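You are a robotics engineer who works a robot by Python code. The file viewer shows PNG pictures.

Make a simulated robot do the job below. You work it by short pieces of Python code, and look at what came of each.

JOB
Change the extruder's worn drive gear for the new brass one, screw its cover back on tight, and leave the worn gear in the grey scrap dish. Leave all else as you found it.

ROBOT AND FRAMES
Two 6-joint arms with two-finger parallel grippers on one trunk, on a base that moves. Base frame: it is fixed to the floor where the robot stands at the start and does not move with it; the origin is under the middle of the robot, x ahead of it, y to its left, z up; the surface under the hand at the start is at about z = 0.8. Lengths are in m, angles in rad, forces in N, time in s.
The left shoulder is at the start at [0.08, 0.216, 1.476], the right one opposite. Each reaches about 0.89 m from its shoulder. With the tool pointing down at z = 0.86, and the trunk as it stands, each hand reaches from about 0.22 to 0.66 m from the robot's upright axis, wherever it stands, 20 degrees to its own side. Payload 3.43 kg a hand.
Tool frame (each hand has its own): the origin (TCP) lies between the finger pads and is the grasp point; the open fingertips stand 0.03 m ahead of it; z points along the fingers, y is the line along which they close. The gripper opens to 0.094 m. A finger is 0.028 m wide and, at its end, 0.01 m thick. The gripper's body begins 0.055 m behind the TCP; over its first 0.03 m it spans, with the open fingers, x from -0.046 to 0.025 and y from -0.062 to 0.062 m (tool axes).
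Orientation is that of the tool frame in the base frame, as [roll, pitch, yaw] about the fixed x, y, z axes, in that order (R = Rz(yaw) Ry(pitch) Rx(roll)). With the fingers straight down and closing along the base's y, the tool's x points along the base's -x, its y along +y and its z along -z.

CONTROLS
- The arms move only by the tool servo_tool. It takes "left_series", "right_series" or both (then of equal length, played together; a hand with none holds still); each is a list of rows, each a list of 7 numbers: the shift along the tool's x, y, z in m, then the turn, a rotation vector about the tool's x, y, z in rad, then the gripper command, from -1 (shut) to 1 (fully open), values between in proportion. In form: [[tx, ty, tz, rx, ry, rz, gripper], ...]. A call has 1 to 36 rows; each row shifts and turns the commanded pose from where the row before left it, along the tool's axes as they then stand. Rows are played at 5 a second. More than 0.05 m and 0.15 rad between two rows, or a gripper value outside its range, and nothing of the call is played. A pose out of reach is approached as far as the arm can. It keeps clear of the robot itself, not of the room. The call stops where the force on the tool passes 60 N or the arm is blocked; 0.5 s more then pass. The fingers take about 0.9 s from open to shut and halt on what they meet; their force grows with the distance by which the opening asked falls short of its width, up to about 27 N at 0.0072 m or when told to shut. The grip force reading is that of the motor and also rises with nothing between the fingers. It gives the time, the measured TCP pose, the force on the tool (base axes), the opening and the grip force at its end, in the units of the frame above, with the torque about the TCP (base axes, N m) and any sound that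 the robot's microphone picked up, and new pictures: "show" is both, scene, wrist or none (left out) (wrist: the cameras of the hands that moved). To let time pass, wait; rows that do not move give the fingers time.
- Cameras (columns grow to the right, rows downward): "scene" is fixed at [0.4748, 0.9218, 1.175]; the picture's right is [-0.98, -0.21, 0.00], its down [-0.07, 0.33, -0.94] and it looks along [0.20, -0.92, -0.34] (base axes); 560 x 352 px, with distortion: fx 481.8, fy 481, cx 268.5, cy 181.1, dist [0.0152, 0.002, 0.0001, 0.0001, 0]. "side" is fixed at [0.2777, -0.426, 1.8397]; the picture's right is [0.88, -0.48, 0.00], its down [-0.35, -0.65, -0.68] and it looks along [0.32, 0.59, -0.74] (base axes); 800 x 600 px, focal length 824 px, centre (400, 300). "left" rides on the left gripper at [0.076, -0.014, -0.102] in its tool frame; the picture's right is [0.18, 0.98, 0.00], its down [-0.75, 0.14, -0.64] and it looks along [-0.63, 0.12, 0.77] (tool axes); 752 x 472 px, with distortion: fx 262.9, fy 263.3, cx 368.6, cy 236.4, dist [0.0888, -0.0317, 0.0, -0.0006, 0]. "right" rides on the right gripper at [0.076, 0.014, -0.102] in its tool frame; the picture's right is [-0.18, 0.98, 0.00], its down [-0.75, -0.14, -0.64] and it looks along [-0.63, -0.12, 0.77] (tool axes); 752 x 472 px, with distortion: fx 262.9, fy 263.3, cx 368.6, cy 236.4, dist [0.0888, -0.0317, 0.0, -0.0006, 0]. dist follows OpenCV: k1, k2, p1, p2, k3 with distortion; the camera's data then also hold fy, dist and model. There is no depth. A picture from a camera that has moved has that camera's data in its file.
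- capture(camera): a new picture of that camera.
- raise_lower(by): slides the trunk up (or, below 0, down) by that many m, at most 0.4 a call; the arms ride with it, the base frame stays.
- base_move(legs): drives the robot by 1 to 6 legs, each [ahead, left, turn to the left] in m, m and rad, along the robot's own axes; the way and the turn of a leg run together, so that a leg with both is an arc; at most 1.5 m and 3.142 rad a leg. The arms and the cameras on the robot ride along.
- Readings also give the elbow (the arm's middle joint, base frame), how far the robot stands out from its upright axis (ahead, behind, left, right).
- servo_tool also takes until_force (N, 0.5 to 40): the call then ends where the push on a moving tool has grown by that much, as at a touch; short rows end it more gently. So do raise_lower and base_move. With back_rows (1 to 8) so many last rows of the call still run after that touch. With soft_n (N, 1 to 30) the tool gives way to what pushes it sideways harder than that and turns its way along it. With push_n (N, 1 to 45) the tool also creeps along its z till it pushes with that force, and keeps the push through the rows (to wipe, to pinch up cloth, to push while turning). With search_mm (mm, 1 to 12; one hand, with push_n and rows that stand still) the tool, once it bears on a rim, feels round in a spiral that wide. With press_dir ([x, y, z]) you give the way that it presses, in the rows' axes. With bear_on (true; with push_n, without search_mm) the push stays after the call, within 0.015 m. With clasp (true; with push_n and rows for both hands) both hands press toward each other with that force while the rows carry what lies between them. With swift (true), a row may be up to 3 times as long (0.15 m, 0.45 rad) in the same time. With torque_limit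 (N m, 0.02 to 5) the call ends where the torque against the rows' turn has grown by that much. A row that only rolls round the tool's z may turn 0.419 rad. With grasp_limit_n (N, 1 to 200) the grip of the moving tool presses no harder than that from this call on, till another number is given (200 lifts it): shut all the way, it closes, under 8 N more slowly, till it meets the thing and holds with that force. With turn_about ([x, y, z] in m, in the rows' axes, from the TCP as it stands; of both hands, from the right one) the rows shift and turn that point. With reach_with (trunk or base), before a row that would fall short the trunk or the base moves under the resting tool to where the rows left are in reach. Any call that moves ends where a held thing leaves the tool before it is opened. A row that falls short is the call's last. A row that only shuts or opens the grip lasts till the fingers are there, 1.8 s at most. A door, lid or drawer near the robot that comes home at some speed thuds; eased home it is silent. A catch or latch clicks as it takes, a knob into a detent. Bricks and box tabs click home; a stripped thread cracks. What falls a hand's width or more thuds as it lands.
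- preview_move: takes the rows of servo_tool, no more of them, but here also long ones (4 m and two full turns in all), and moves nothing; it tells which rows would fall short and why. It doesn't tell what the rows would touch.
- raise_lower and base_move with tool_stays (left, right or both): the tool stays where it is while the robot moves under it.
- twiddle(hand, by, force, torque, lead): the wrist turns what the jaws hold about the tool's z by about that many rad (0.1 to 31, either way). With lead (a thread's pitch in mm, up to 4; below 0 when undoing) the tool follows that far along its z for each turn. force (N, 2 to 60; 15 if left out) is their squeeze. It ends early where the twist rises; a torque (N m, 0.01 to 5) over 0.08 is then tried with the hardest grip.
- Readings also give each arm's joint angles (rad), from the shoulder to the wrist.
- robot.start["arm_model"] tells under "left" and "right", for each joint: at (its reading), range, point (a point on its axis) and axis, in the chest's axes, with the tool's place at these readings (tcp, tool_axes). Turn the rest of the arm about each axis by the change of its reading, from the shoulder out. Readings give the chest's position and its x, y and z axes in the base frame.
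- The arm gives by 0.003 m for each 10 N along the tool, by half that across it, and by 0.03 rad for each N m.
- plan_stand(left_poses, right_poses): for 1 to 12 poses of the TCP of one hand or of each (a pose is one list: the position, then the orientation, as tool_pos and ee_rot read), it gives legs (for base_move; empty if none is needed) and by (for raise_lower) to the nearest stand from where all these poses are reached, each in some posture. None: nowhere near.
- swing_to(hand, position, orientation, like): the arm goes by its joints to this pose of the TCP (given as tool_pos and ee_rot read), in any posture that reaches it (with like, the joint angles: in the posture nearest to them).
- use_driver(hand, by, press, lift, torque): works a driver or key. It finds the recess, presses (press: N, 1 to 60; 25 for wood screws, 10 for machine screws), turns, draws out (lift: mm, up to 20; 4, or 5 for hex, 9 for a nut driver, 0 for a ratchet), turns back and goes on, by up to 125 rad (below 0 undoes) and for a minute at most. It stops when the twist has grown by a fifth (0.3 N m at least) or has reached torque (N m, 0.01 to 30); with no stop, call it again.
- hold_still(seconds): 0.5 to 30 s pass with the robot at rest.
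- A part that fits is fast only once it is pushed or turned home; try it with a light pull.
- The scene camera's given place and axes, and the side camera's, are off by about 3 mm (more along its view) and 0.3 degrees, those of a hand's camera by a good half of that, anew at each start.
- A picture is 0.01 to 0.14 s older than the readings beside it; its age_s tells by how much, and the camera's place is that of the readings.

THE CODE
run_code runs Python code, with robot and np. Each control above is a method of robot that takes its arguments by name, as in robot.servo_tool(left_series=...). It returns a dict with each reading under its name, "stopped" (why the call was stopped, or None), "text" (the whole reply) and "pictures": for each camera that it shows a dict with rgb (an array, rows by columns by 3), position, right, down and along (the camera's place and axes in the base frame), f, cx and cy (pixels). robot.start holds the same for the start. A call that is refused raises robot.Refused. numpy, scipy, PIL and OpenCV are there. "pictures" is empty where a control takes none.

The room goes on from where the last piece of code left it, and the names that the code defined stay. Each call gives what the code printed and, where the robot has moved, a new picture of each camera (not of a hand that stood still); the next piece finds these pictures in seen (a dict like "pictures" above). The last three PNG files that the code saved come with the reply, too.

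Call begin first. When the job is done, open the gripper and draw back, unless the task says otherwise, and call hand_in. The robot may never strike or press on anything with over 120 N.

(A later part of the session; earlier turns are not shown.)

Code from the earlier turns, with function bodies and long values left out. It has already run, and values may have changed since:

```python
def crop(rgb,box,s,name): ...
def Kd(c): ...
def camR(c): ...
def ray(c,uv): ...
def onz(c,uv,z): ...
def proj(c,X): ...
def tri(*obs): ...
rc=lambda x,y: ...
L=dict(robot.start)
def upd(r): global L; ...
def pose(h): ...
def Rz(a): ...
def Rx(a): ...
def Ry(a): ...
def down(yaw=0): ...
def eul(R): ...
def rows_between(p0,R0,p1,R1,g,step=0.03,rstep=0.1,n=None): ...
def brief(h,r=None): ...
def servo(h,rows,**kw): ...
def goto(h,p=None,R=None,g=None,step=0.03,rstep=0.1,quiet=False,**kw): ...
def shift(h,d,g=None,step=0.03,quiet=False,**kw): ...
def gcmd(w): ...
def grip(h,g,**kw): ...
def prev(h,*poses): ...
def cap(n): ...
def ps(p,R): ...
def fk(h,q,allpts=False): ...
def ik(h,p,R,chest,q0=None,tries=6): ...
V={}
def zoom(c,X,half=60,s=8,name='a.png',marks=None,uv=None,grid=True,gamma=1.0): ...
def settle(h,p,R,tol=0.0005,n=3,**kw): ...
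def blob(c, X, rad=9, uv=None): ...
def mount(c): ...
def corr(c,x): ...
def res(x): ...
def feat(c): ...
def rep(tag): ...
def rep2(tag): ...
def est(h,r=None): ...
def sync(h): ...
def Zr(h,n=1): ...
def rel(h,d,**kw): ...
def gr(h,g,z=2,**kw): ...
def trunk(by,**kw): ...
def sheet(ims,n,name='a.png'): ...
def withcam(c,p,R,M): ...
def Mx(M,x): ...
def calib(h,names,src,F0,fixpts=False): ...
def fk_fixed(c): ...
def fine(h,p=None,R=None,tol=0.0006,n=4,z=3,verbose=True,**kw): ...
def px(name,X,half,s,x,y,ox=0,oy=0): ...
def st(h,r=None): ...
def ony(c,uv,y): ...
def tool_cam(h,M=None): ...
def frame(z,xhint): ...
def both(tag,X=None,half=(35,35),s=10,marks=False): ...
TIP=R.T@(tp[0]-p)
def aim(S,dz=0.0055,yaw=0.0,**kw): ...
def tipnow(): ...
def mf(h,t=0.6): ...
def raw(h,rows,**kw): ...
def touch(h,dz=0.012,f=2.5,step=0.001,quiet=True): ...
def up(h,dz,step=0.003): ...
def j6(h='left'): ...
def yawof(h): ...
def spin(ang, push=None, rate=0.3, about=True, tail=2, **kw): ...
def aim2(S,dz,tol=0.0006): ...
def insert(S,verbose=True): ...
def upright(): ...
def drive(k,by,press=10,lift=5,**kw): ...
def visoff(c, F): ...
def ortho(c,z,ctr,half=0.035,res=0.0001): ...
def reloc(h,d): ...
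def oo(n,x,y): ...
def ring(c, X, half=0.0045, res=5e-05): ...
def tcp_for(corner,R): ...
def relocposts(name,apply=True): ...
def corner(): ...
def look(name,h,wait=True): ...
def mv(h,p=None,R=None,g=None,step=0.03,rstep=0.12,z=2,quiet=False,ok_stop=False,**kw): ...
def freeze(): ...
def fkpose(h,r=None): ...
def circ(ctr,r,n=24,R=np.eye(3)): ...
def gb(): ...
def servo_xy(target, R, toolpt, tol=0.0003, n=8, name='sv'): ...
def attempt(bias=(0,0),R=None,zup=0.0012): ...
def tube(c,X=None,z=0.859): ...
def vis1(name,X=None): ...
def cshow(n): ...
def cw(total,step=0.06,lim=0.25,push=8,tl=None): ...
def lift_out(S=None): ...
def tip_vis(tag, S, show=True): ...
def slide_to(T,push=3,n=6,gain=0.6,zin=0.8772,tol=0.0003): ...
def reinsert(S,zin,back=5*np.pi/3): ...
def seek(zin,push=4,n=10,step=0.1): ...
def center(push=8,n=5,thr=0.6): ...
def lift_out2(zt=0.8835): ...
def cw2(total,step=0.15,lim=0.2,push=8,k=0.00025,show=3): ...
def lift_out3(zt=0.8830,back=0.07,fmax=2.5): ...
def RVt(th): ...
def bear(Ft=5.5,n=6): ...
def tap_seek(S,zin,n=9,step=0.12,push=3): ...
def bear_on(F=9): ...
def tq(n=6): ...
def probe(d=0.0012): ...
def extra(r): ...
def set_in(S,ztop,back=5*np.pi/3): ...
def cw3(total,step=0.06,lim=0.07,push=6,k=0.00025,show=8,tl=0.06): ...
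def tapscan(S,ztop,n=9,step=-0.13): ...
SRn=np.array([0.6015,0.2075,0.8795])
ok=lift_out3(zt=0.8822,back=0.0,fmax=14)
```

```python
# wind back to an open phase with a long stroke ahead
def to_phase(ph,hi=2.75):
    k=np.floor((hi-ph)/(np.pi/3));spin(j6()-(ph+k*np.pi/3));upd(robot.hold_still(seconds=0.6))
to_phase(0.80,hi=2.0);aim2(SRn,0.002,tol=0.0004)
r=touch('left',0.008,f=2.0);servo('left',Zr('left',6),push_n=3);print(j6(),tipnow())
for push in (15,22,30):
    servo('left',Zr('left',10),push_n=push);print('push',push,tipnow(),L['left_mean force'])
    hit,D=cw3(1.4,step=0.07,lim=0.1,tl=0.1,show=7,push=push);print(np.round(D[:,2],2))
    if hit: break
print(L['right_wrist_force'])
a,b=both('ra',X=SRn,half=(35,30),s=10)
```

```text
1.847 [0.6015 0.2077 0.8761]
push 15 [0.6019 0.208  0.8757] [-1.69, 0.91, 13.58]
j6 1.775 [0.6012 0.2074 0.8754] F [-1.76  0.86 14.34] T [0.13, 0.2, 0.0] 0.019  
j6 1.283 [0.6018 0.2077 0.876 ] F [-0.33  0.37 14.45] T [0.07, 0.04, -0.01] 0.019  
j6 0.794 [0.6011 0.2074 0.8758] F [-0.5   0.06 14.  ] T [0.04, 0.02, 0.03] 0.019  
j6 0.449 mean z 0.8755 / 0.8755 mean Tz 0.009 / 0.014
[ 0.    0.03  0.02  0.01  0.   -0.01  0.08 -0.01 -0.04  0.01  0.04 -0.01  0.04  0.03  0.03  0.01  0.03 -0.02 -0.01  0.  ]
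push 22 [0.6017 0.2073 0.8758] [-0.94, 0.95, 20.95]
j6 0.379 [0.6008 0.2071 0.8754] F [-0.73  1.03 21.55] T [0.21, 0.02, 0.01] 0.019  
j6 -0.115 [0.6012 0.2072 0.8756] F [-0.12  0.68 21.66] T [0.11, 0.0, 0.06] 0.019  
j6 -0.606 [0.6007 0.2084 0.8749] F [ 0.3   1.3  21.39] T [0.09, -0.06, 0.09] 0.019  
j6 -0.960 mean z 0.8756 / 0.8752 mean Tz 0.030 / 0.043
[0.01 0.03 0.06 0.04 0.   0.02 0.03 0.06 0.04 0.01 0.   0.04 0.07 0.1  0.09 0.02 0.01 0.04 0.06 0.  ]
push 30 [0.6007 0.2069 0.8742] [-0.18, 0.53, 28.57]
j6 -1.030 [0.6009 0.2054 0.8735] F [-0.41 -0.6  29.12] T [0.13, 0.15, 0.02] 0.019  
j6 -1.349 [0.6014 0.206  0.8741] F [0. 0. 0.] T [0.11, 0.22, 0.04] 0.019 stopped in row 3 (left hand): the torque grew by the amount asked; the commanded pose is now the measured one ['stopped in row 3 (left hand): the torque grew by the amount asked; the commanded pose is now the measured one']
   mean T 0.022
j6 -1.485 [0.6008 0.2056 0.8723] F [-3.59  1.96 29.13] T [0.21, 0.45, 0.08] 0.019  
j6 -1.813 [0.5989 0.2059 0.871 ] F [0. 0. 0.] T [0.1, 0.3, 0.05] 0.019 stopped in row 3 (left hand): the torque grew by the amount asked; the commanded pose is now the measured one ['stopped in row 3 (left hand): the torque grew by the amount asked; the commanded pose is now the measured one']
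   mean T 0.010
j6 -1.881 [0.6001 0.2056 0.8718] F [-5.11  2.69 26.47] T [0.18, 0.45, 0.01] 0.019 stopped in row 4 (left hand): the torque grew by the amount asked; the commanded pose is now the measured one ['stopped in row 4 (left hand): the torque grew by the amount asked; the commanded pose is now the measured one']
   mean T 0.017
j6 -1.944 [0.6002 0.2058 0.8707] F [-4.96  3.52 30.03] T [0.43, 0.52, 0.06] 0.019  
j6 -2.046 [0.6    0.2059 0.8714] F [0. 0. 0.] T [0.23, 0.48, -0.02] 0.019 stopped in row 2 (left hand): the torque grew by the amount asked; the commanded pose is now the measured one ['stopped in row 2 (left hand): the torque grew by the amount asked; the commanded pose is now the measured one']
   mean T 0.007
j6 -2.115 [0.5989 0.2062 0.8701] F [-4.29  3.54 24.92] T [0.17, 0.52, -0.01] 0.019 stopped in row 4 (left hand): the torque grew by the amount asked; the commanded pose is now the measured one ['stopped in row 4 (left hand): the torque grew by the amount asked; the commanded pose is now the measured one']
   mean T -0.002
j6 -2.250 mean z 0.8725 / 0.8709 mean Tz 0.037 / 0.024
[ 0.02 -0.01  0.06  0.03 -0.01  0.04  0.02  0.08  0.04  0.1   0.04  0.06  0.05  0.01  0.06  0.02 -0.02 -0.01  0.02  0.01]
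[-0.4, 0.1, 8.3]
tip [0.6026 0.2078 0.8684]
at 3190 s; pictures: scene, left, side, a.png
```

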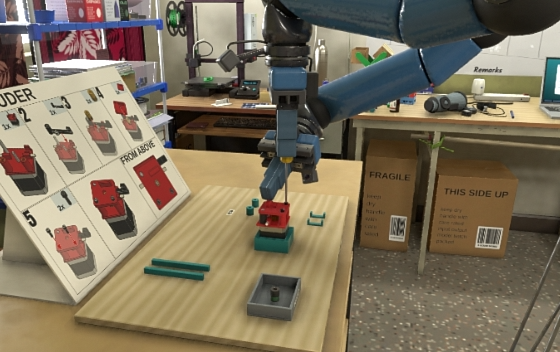

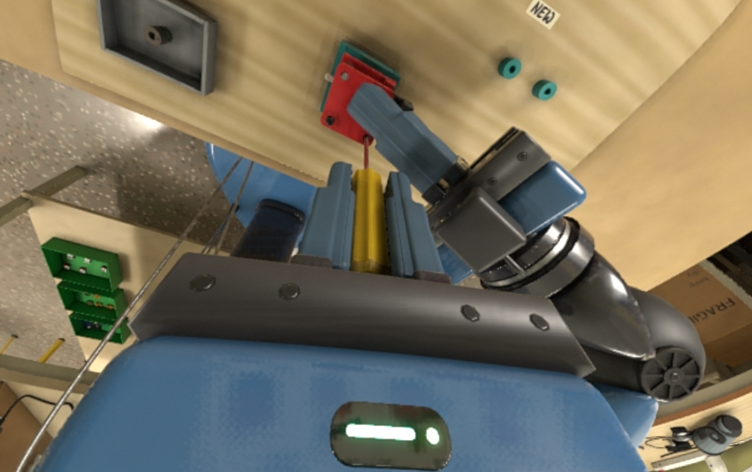

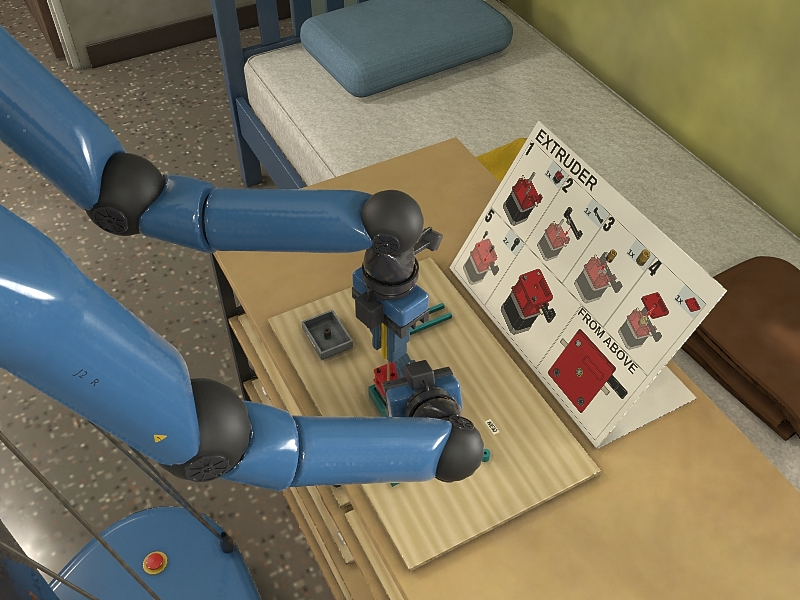

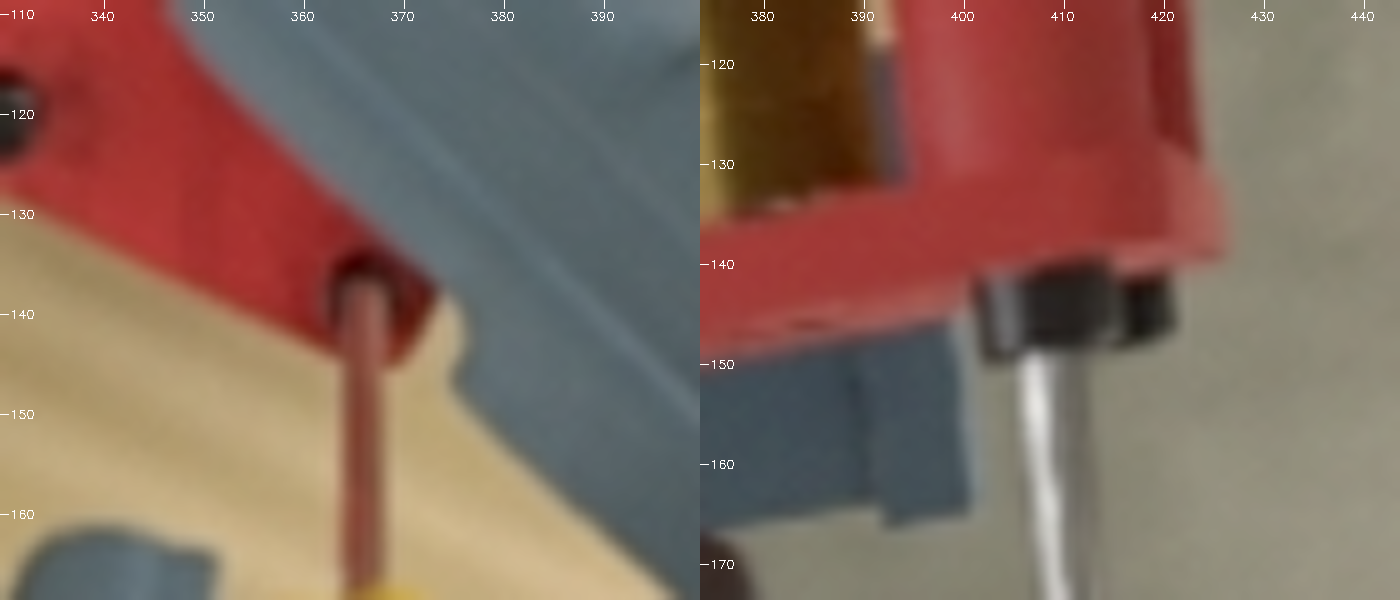

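```python
servo('left',Zr('left',25),push_n=3);print(tipnow(),L['left_mean force'],L['left_ee_rot'])
center(push=3,n=4,thr=0.5)
zs=[]
for i in range(6):
    servo('left',[[0,0,0,0,0,0.02*(-1)**i,-1.]]+Zr('left',3),push_n=4);zs.append(tipnow()[2])
print(np.mean(zs),j6(),j6()%(np.pi/3),est('left')[1].round(3))
a,b=both('rb',X=SRn,half=(35,30),s=10)
sheet([zoom(V[k],None,(30,45),7,None,uv=(366,160),gamma=0.8) for k in ['r3l','rbl']]+[zoom(V[k],None,(45,45),7,None,uv=(412,125),gamma=0.8) for k in ['rbr']],3)
```

```text
[0.6029 0.2065 0.8693] [1.14, 0.59, 3.34] [-3.128, 0.005, 0.248]
  c [0.6021 0.2071 0.869 ] [1.2  0.34 2.65] [ 0.05 -0.19  0.01]
  c [0.602  0.2072 0.8691] [1.33 0.49 2.46] [ 0.03 -0.14 -0.01]
  c [0.6021 0.2069 0.8691] [ 0.26 -0.41  2.32] [-0.04  0.07  0.04]
0.8690987726931235 -2.258 0.8835926535897929 [[ 0.97   0.243 -0.014]
 [ 0.243 -0.97   0.008]
 [-0.012 -0.011 -1.   ]]
tip [0.6026 0.2077 0.8692]
at 3208 s; pictures: scene, side, a.png
```

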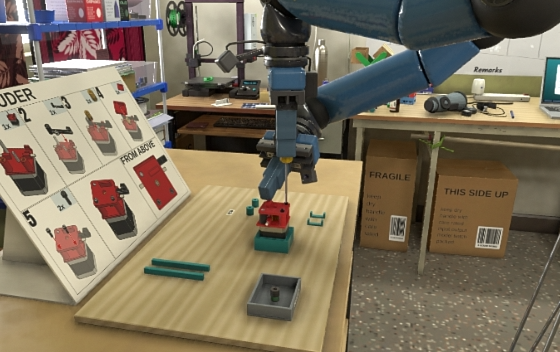

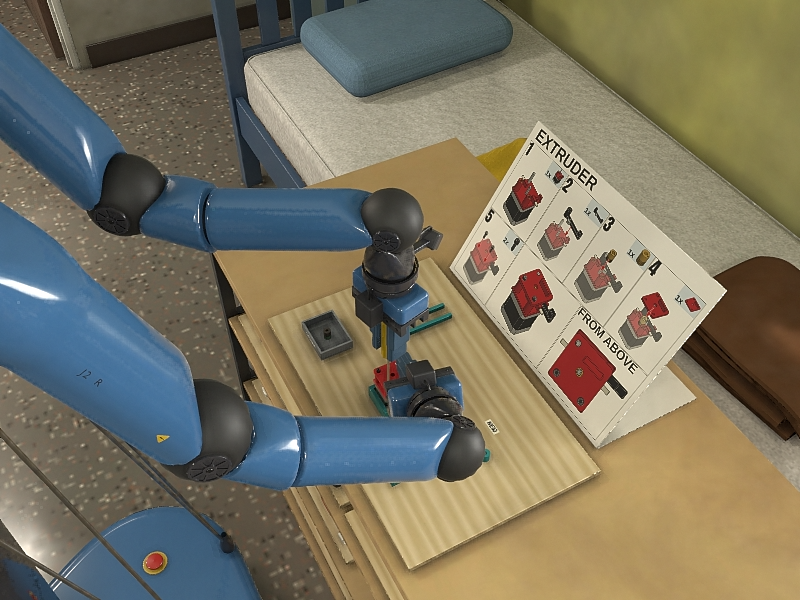

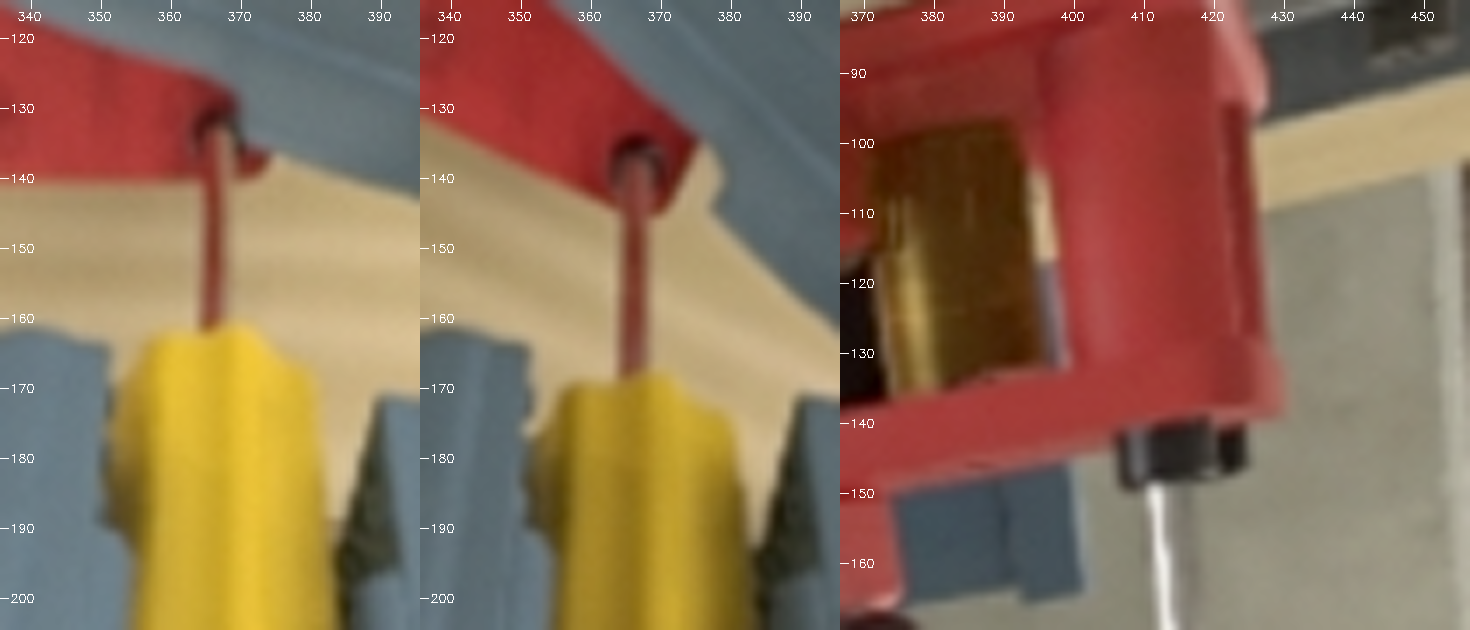

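```python
TIP0=TIP.copy();TIP=np.array([-0.0012,0,0.1236-0.0066]);print(tipnow())
ok=lift_out3(zt=0.8822,back=0.0,fmax=14)
upright();aim2(SRn,0.003,tol=0.0004)
a,b=both('rc',X=SRn,half=(35,30),s=10)
```

```text
[0.602  0.2075 0.8758]
out True [(0.8751, -0.1), (0.8754, -2.9), (0.8763, -5.4), (0.8762, -5.4), (0.88, -3.0), (0.8805, -0.5), (0.8811, -0.4), (0.8822, -0.6)] [0.5999 0.2059 0.8822]
tip [0.6027 0.2079 0.883 ]
at 3228 s; pictures: scene, left, side, a.png
```

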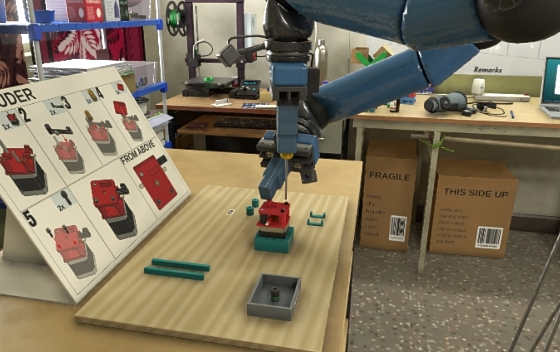

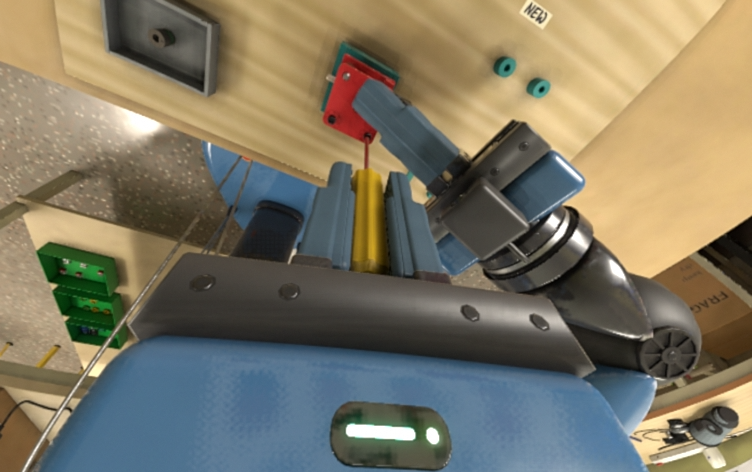

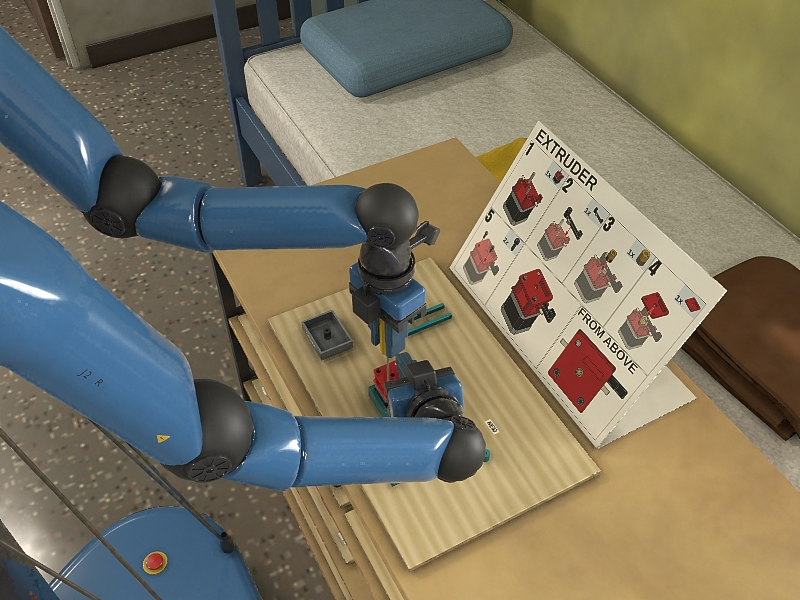

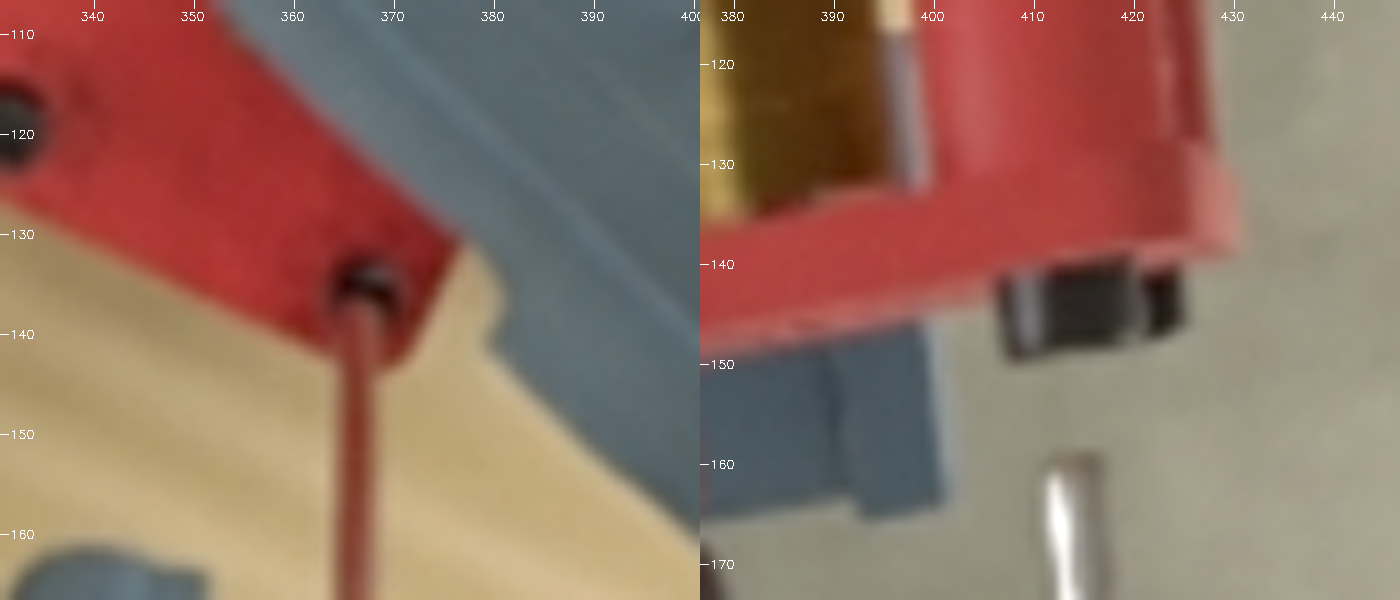

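```python
SRn=np.array([0.6018,0.2073,0.8795])
sc=tapscan(SRn,0.8795,n=9)
```

```text
j6 -2.258 ph 0.88 aim [0.6011 0.2078] rest [0.6036 0.2075 0.8785] [-0.65, -0.44, 2.3] pull -0.9
j6 -2.126 ph 1.02 aim [0.6015 0.2066] rest [0.6014 0.2066 0.877 ] [1.18, 0.01, 1.44] pull -0.7
j6 -1.995 ph 0.10 aim [0.6014 0.2066] rest [0.6009 0.2072 0.8767] [0.81, 1.22, 2.02] pull -0.8
j6 -1.868 ph 0.23 aim [0.6009 0.2094] rest [0.6014 0.2096 0.8779] [0.13, -0.08, 2.13] pull -0.5
j6 -1.738 ph 0.36 aim [0.6018 0.2066] rest [0.6006 0.207  0.8753] [0.2, -0.13, 1.69] pull -2.8
j6 -1.606 ph 0.49 aim [0.6016 0.2073] rest [0.6007 0.2071 0.8769] [1.15, 1.33, 2.01] pull -0.4
j6 -1.477 ph 0.62 aim [0.6033 0.2076] rest [0.6018 0.2074 0.8773] [-0.7, -2.06, 1.61] pull -0.8
j6 -1.349 ph 0.75 aim [0.602  0.2072] rest [0.6005 0.2074 0.8748] [-1.03, -0.61, 0.61] pull -0.8
j6 -1.223 ph 0.87 aim [0.6026 0.2082] rest [0.6027 0.209  0.8779] [-0.47, 0.16, 2.36] pull -0.7
at 3350 s; pictures: scene, left, side
```

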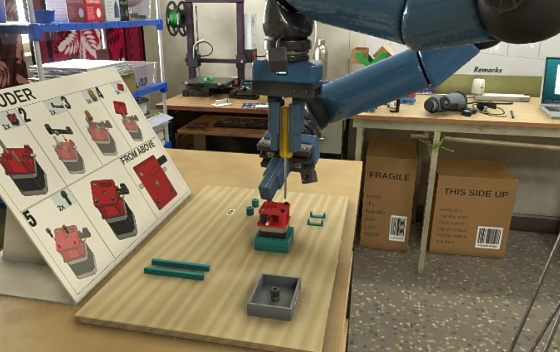

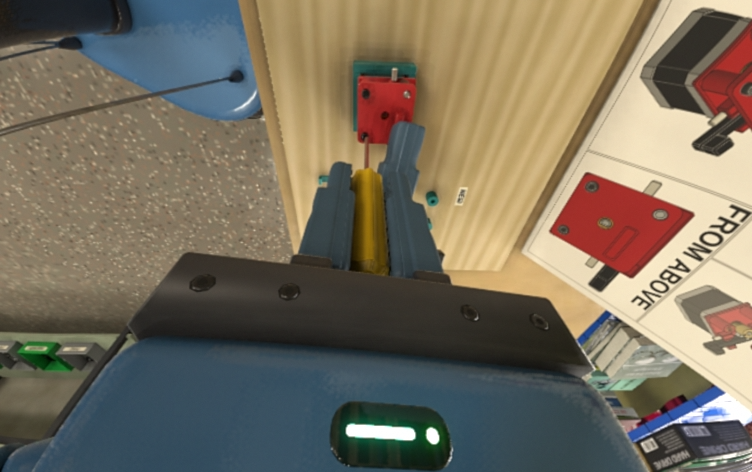

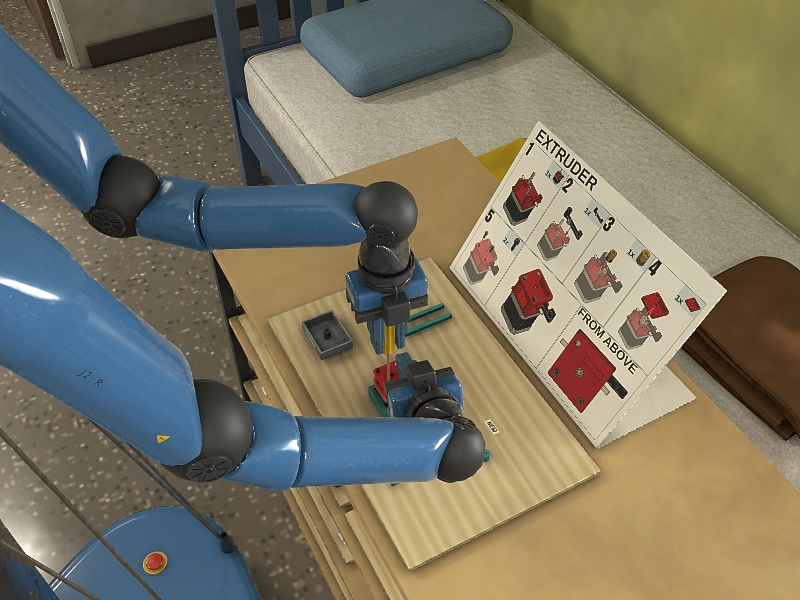

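```python
TIP=np.array([-0.0012,0,0.1163])
def pullscan(n=9,step=0.13):
    out=[]
    for i in range(n):
        servo('left',[[0,0,0,0,0,step/2,-1.]]*2+Zr('left',6),push_n=2)
        for k in range(2):
            F=mf('left',0.5)
            if np.hypot(*F[:2])<0.6: break
            servo('left',[[*map(float,est('left')[1].T@np.array([F[0],F[1],0])*0.0004),0,0,0,-1.]]+Zr('left',3),push_n=2)
        z0=tipnow()[2];log=[]
        for k in range(4):
            servo('left',[[0,0,-0.0008,0,0,0,-1.]]+Zr('left',2));F=mf('left',0.5);z=tipnow()[2];log.append(round(float(F[2]),1))
            if F[2]<-3 or (z>z0+0.0009 and F[2]<0.3): break
        print('j6 %.3f ph %.2f z %.4f -> %.4f'%(j6(),j6()%(np.pi/3),z0,z),log);out.append((j6(),min(log)))
        servo('left',Zr('left',8),push_n=3)
    sync('left');return out
to_phase(0.62,hi=2.0);aim2(np.array([0.6012,0.2074,0.8795]),0.002,tol=0.0004)
r=touch('left',0.008,f=2.0);servo('left',Zr('left',6),push_n=3);print(j6(),tipnow(),L['left_mean force'])
ok=tipnow()[2]<0.8783 or slide_to(np.array([0.6012,0.2074]),zin=0.8783,n=4)
print(ok)
if ok: ps=pullscan()
```

```text
1.682 [0.6014 0.2073 0.8761] [0.69, 1.96, 1.72]
True
j6 1.546 ph 0.50 z 0.8761 -> 0.8777 [0.0, -2.7, -2.6]
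j6 1.419 ph 0.37 z 0.8769 -> 0.8766 [-0.3, -2.8, -3.2]
j6 1.290 ph 0.24 z 0.8765 -> 0.8768 [-0.2, -0.2, -0.4, -2.9]
j6 1.157 ph 0.11 z 0.8769 -> 0.8777 [2.7, -0.4, -1.9, -1.2]
j6 1.026 ph 1.03 z 0.8760 -> 0.8774 [-0.2, -0.8]
j6 0.904 ph 0.90 z 0.8759 -> 0.8774 [-0.8]
j6 0.768 ph 0.77 z 0.8760 -> 0.8771 [-0.0, -2.2, -1.7, -0.3]
j6 0.637 ph 0.64 z 0.8761 -> 0.8782 [0.2]
j6 0.510 ph 0.51 z 0.8777 -> 0.8792 [0.1, 0.1, -0.0]
at 3451 s; pictures: scene, left, side
```

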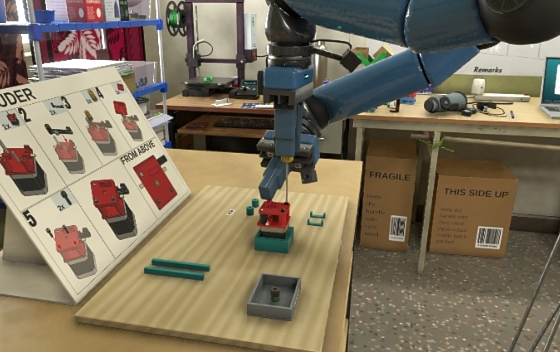

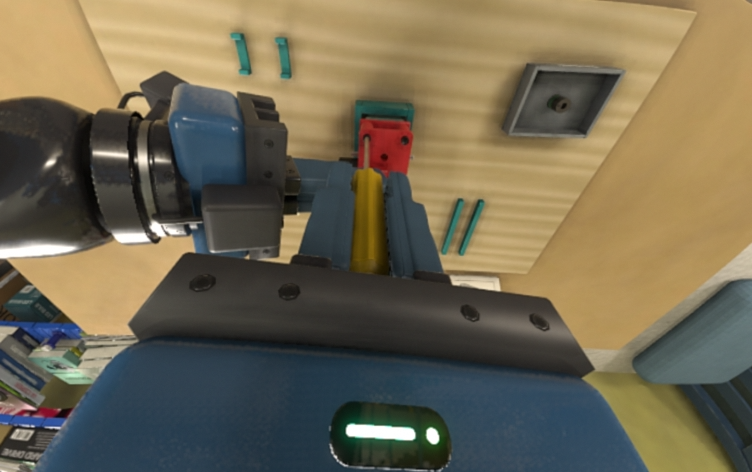

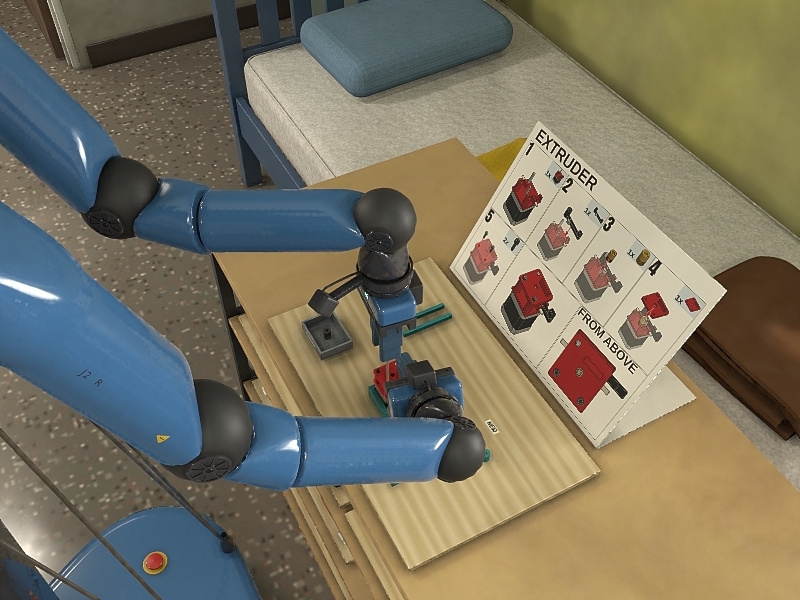

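```python
ok=lift_out3(zt=0.8822,back=0.0,fmax=14)
spin(j6()-(0.85-3*np.pi/3));upd(robot.hold_still(seconds=0.6))
SRn=np.array([0.6014,0.2074,0.8795])
aim2(SRn,0.002,tol=0.0004)
r=touch('left',0.008,f=2.0);servo('left',Zr('left',6),push_n=3);print(j6(),tipnow(),L['left_mean force'])
ok=tipnow()[2]<0.8785 or slide_to(SRn,zin=0.8785,n=4);print(ok)
if ok:
    servo('left',Zr('left',8),push_n=10)
    look('rdr','right')
    hit,D=cw3(-4.8,step=0.12,lim=0.15,tl=None,show=5,push=10);print(np.round(D[:,2],2))
    look('rer','right');sheet([zoom(V[k],SRn,(20,14),14,None,gamma=0.7) for k in ['rdr','rer']],2)
```

```text
out True [(0.8782, -0.3), (0.8793, -0.0), (0.8801, -0.4), (0.8804, -0.3), (0.8821, -0.4), (0.8826, -0.5)] [0.6013 0.2074 0.8826]
-2.292 [0.6011 0.2069 0.8765] [0.05, -0.52, 2.68]
True
j6 -2.180 [0.6015 0.2064 0.8766] F [-0.23  0.4   8.91] T [0.1, 0.07, -0.01] 0.019  
j6 -1.580 [0.6007 0.2073 0.8758] F [-0.62  1.41 10.22] T [0.13, 0.1, 0.04] 0.019  
j6 -0.979 [0.6007 0.2074 0.8757] F [-0.71  0.16  9.09] T [0.18, 0.12, 0.0] 0.019  
j6 -0.379 [0.6017 0.2074 0.876 ] F [-0.47 -0.14  9.5 ] T [0.03, 0.04, -0.03] 0.019  
j6 0.222 [0.6016 0.2071 0.876 ] F [-0.63  0.25  9.77] T [0.0, 0.05, 0.0] 0.019  
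j6 0.819 [0.6013 0.2073 0.8761] F [-0.42 -0.69 10.08] T [-0.1, 0.06, -0.02] 0.019  
j6 1.426 [0.6016 0.2077 0.8763] F [ 0.31 -0.26  9.57] T [0.01, -0.03, 0.02] 0.019  
j6 2.028 [0.6014 0.2076 0.8763] F [ 0.31 -0.34  9.82] T [-0.02, -0.01, -0.04] 0.019  
j6 2.510 mean z 0.8762 / 0.8763 mean Tz 0.008 / -0.011
[-0.01 -0.01 -0.02  0.03  0.01  0.04  0.04  0.    0.04  0.03  0.    0.   -0.01  0.01  0.03 -0.03 -0.01  0.01  0.    0.01  0.    0.01 -0.03  0.01
 -0.01 -0.02 -0.03 -0.03 -0.01 -0.02  0.02 -0.03 -0.01  0.02 -0.02 -0.04 -0.01  0.   -0.01 -0.01]
at 3522 s; pictures: scene, left, side, a.png
```

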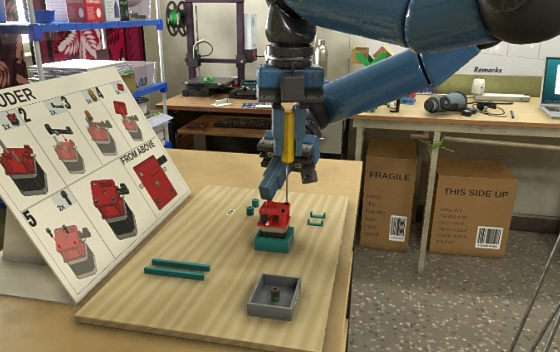

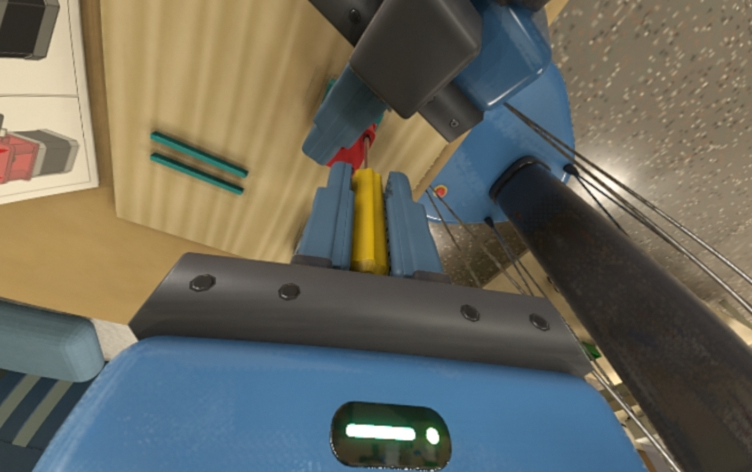

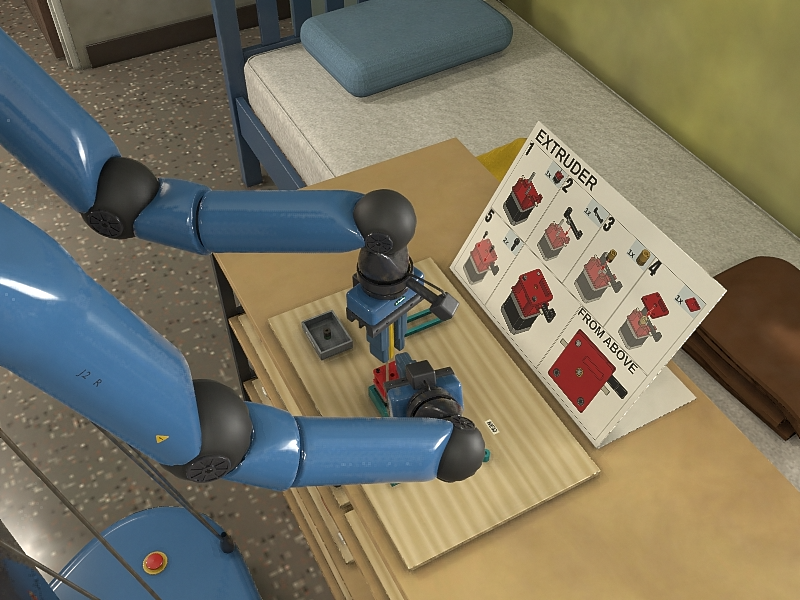

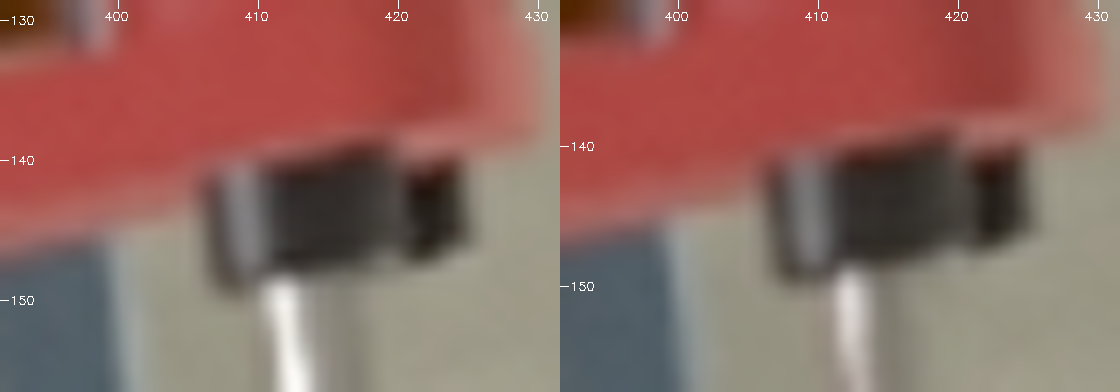

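```python
def edges(k):
    im=V[k]['rgb'].astype(float);g=im[...,1]
    out=[]
    # find the head's left edge, then read the top edge of the dark heads column by column
    for u in range(404,428):
        col=g[143:156,u];bg=np.median(g[153:158,u]);dk=col[:3].min()
        if bg-dk<40: out.append(np.nan);continue
        out.append(143+np.clip((bg-col[:9])/(bg-col[:3].mean()),0,1).sum()-0.5)
    return np.array(out)
np.set_printoptions(linewidth=200)
for k in ['r6r','r7r','r8r','r9r','rcr','rdr','rer']: print(k,np.round(edges(k),1))
log=[]
servo('left',Zr('left',10),push_n=2)
for k in range(4):
    servo('left',[[0,0,-0.0008,0,0,0,-1.]]+Zr('left',2));F=mf('left',0.5);log.append((round(tipnow()[2],4),round(float(F[2]),1)))
    if F[2]<-3 or tipnow()[2]>0.878: break
print(j6()%(np.pi/3),log)
servo('left',Zr('left',8),push_n=3);print(tipnow())
```

```text
r6r [144.9   nan   nan 146.4 148.4 150.3 150.9 150.1 149.4 149.4 149.6 150.1 150.1 149.3 149.  148.8 148.3 147.8 147.4 147.2 146.8 146.4 146.6   nan]
r7r [144.8   nan   nan 146.9 148.5 149.9   nan 149.1 148.4 148.8 149.5 149.5 148.7 148.3 147.9 147.6 147.3 147.1 147.2 147.1 146.6 146.2   nan   nan]
r8r [144.8   nan   nan 146.6 148.1 149.8   nan   nan 148.6 148.2 148.6 148.8 148.5 148.1 147.9 147.7 147.3 146.9 147.3 147.1 146.7 146.2   nan   nan]
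r9r [  nan 144.7 147.2 148.8 150.    nan 148.9 148.4 148.6 149.7 149.3 148.5 148.3 147.7 147.4 147.3 147.3 147.3 147.2 146.8 146.4 146.3   nan   nan]
rcr [  nan   nan 146.7 148.3 150.  150.2 149.8 149.3 148.9 148.7 148.6 148.6 148.5 148.4 148.1 147.8 147.7 147.5 147.4 147.1 146.7 146.6   nan   nan]
rdr [  nan   nan 147.3 149.  149.9   nan 148.5 148.1 148.5 149.6 149.1 148.3 148.  147.6 147.5 147.3 147.4 147.4 147.2 146.8 146.4 146.2   nan   nan]
rer [144.6   nan 147.  148.7 150.2   nan 149.7 149.  148.7 148.8 149.  148.7 148.3 148.2 148.1 147.8 147.6 147.7 147.4 147.1 146.7 146.5   nan   nan]
0.41360489760680474 [(np.float64(0.876), 0.5), (np.float64(0.8769), -1.2), (np.float64(0.8787), -0.1)]
[0.5988 0.2098 0.8783]
at 3530 s; pictures: scene, side
```

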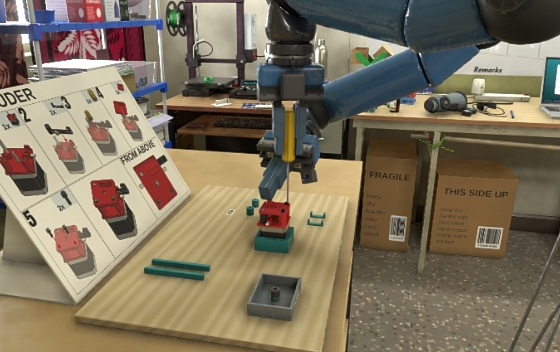

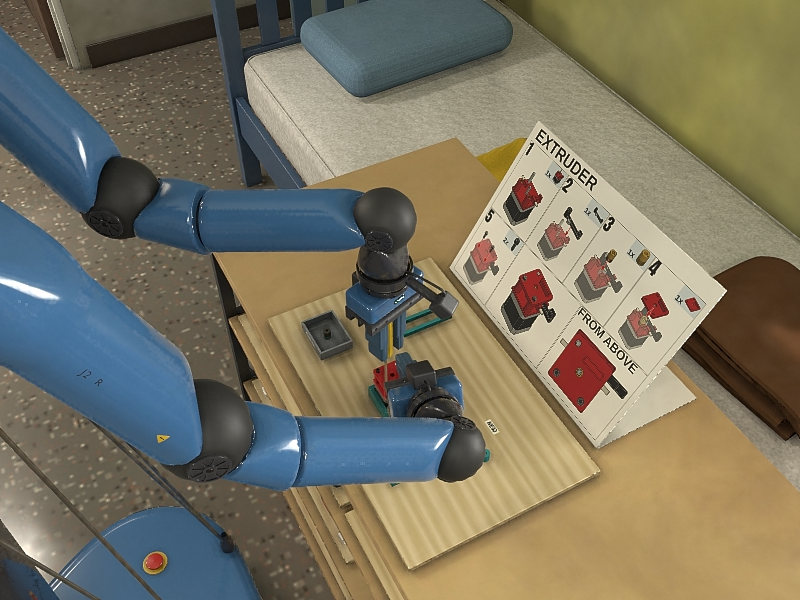

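```python
sync('left');up('left',0.006,step=0.002);print(tipnow(),L['left_wrist_force'],L['right_wrist_force'],est('right')[0])
upright()
spin(j6()-(0.30+0*np.pi/3));upd(robot.hold_still(seconds=0.6))
aim2(SRn,0.004,tol=0.0005);print(j6(),tipnow())
r=upd(robot.use_driver(hand='left',by=7,press=18,lift=6,torque=0.15));sync('left');print(r.get('turned'),r['stopped'],extra(r),L['t'],tipnow(),j6(),L['left_wrist_force'],L['left_torque'],L['left_ee_rot'])
a,b=both('rf',X=SRn,half=(35,30),s=10)
```

```text
[0.5982 0.2086 0.8837] [0.4, -0.7, -0.5] [-0.2, 1.0, 10.0] [0.6287 0.1965 0.9125]
0.302 [0.6012 0.2079 0.8834]
0.0 the bit has found no recess ['turned: 0.0'] 3598.6 [0.6012 0.2072 0.8741] -0.461 [0.2, 0.3, 0.3] [0.04, -0.05, 0.0] [3.134, -0.01, 2.031]
tip [0.6012 0.2072 0.8741]
at 3600 s; pictures: scene, left, side, a.png
```

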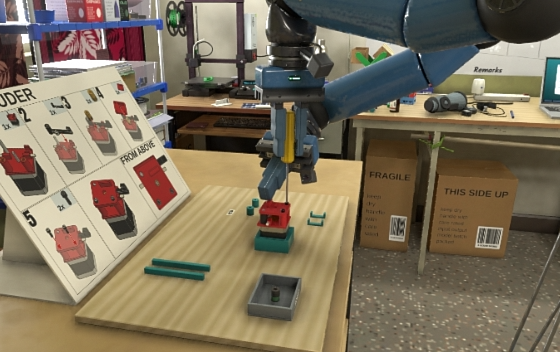

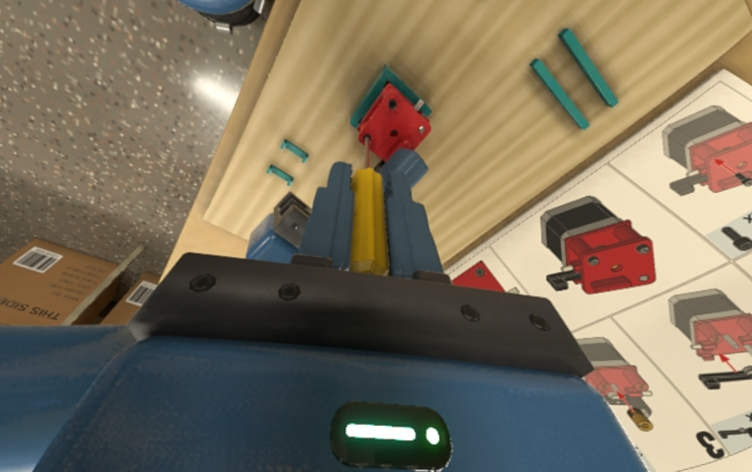

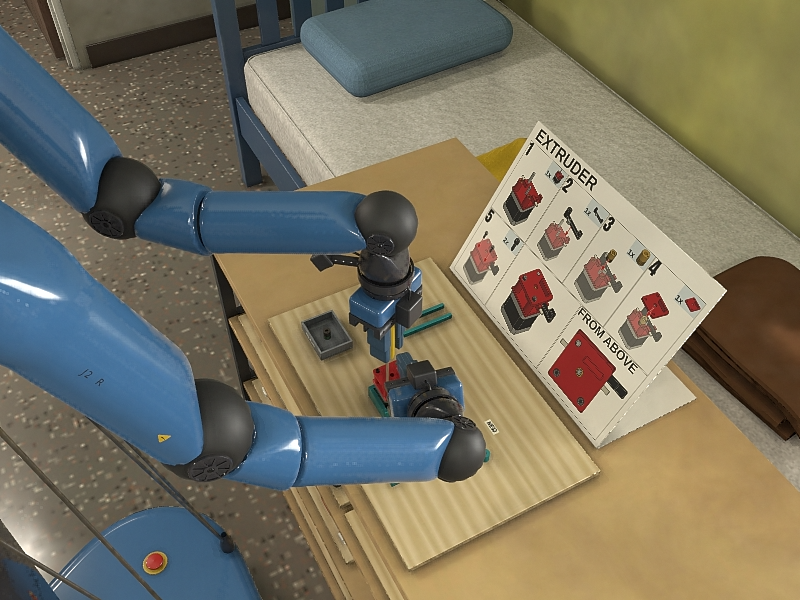

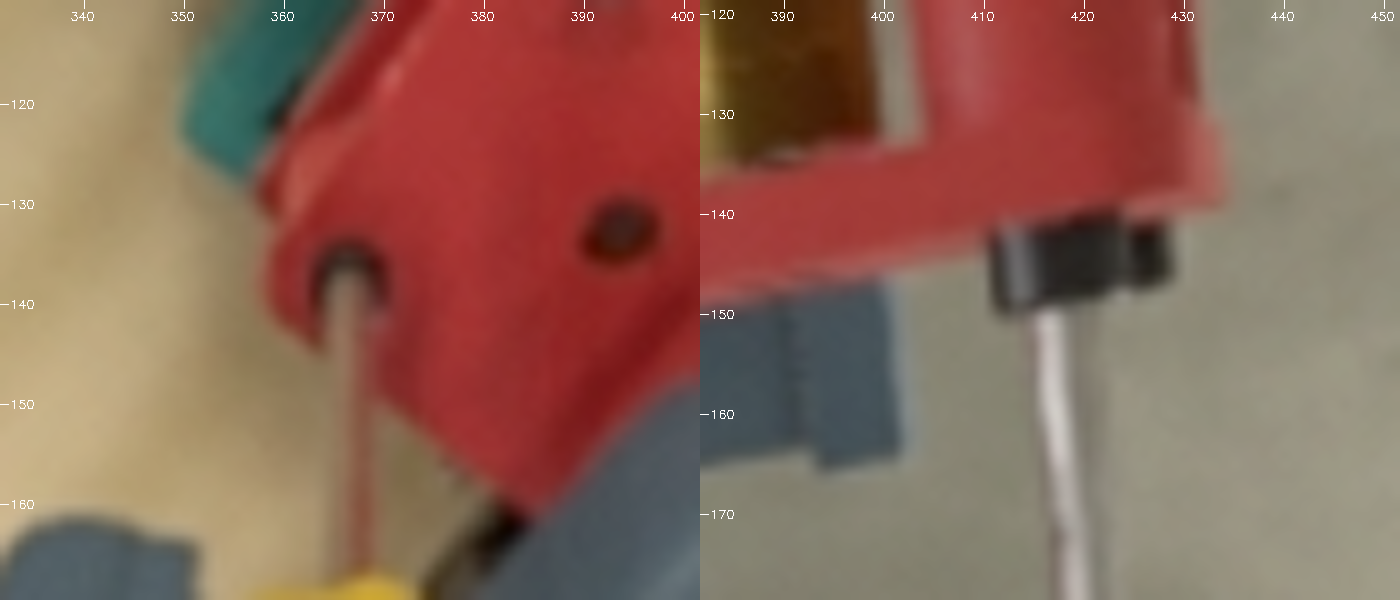

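```python
ok=lift_out3(zt=0.8822,back=0.0,fmax=14)
upright();aim2(SRn,0.003,tol=0.0004)
a,b=both('rg',X=SRn,half=(35,30),s=10)
print(j6(),L['right_wrist_force'],est('right')[0])
```

```text
out True [(0.8736, 0.4), (0.8746, -2.1), (0.8768, -0.3), (0.8774, -0.4), (0.8787, -0.5), (0.8797, -0.3), (0.8797, -0.6), (0.8807, -0.3), (0.883, -0.2)] [0.6023 0.2061 0.883 ]
tip [0.6021 0.2068 0.8835]
-0.466 [2.3, 0.4, 10.3] [0.6285 0.1964 0.9088]
at 3620 s; pictures: scene, left, side, a.png
```

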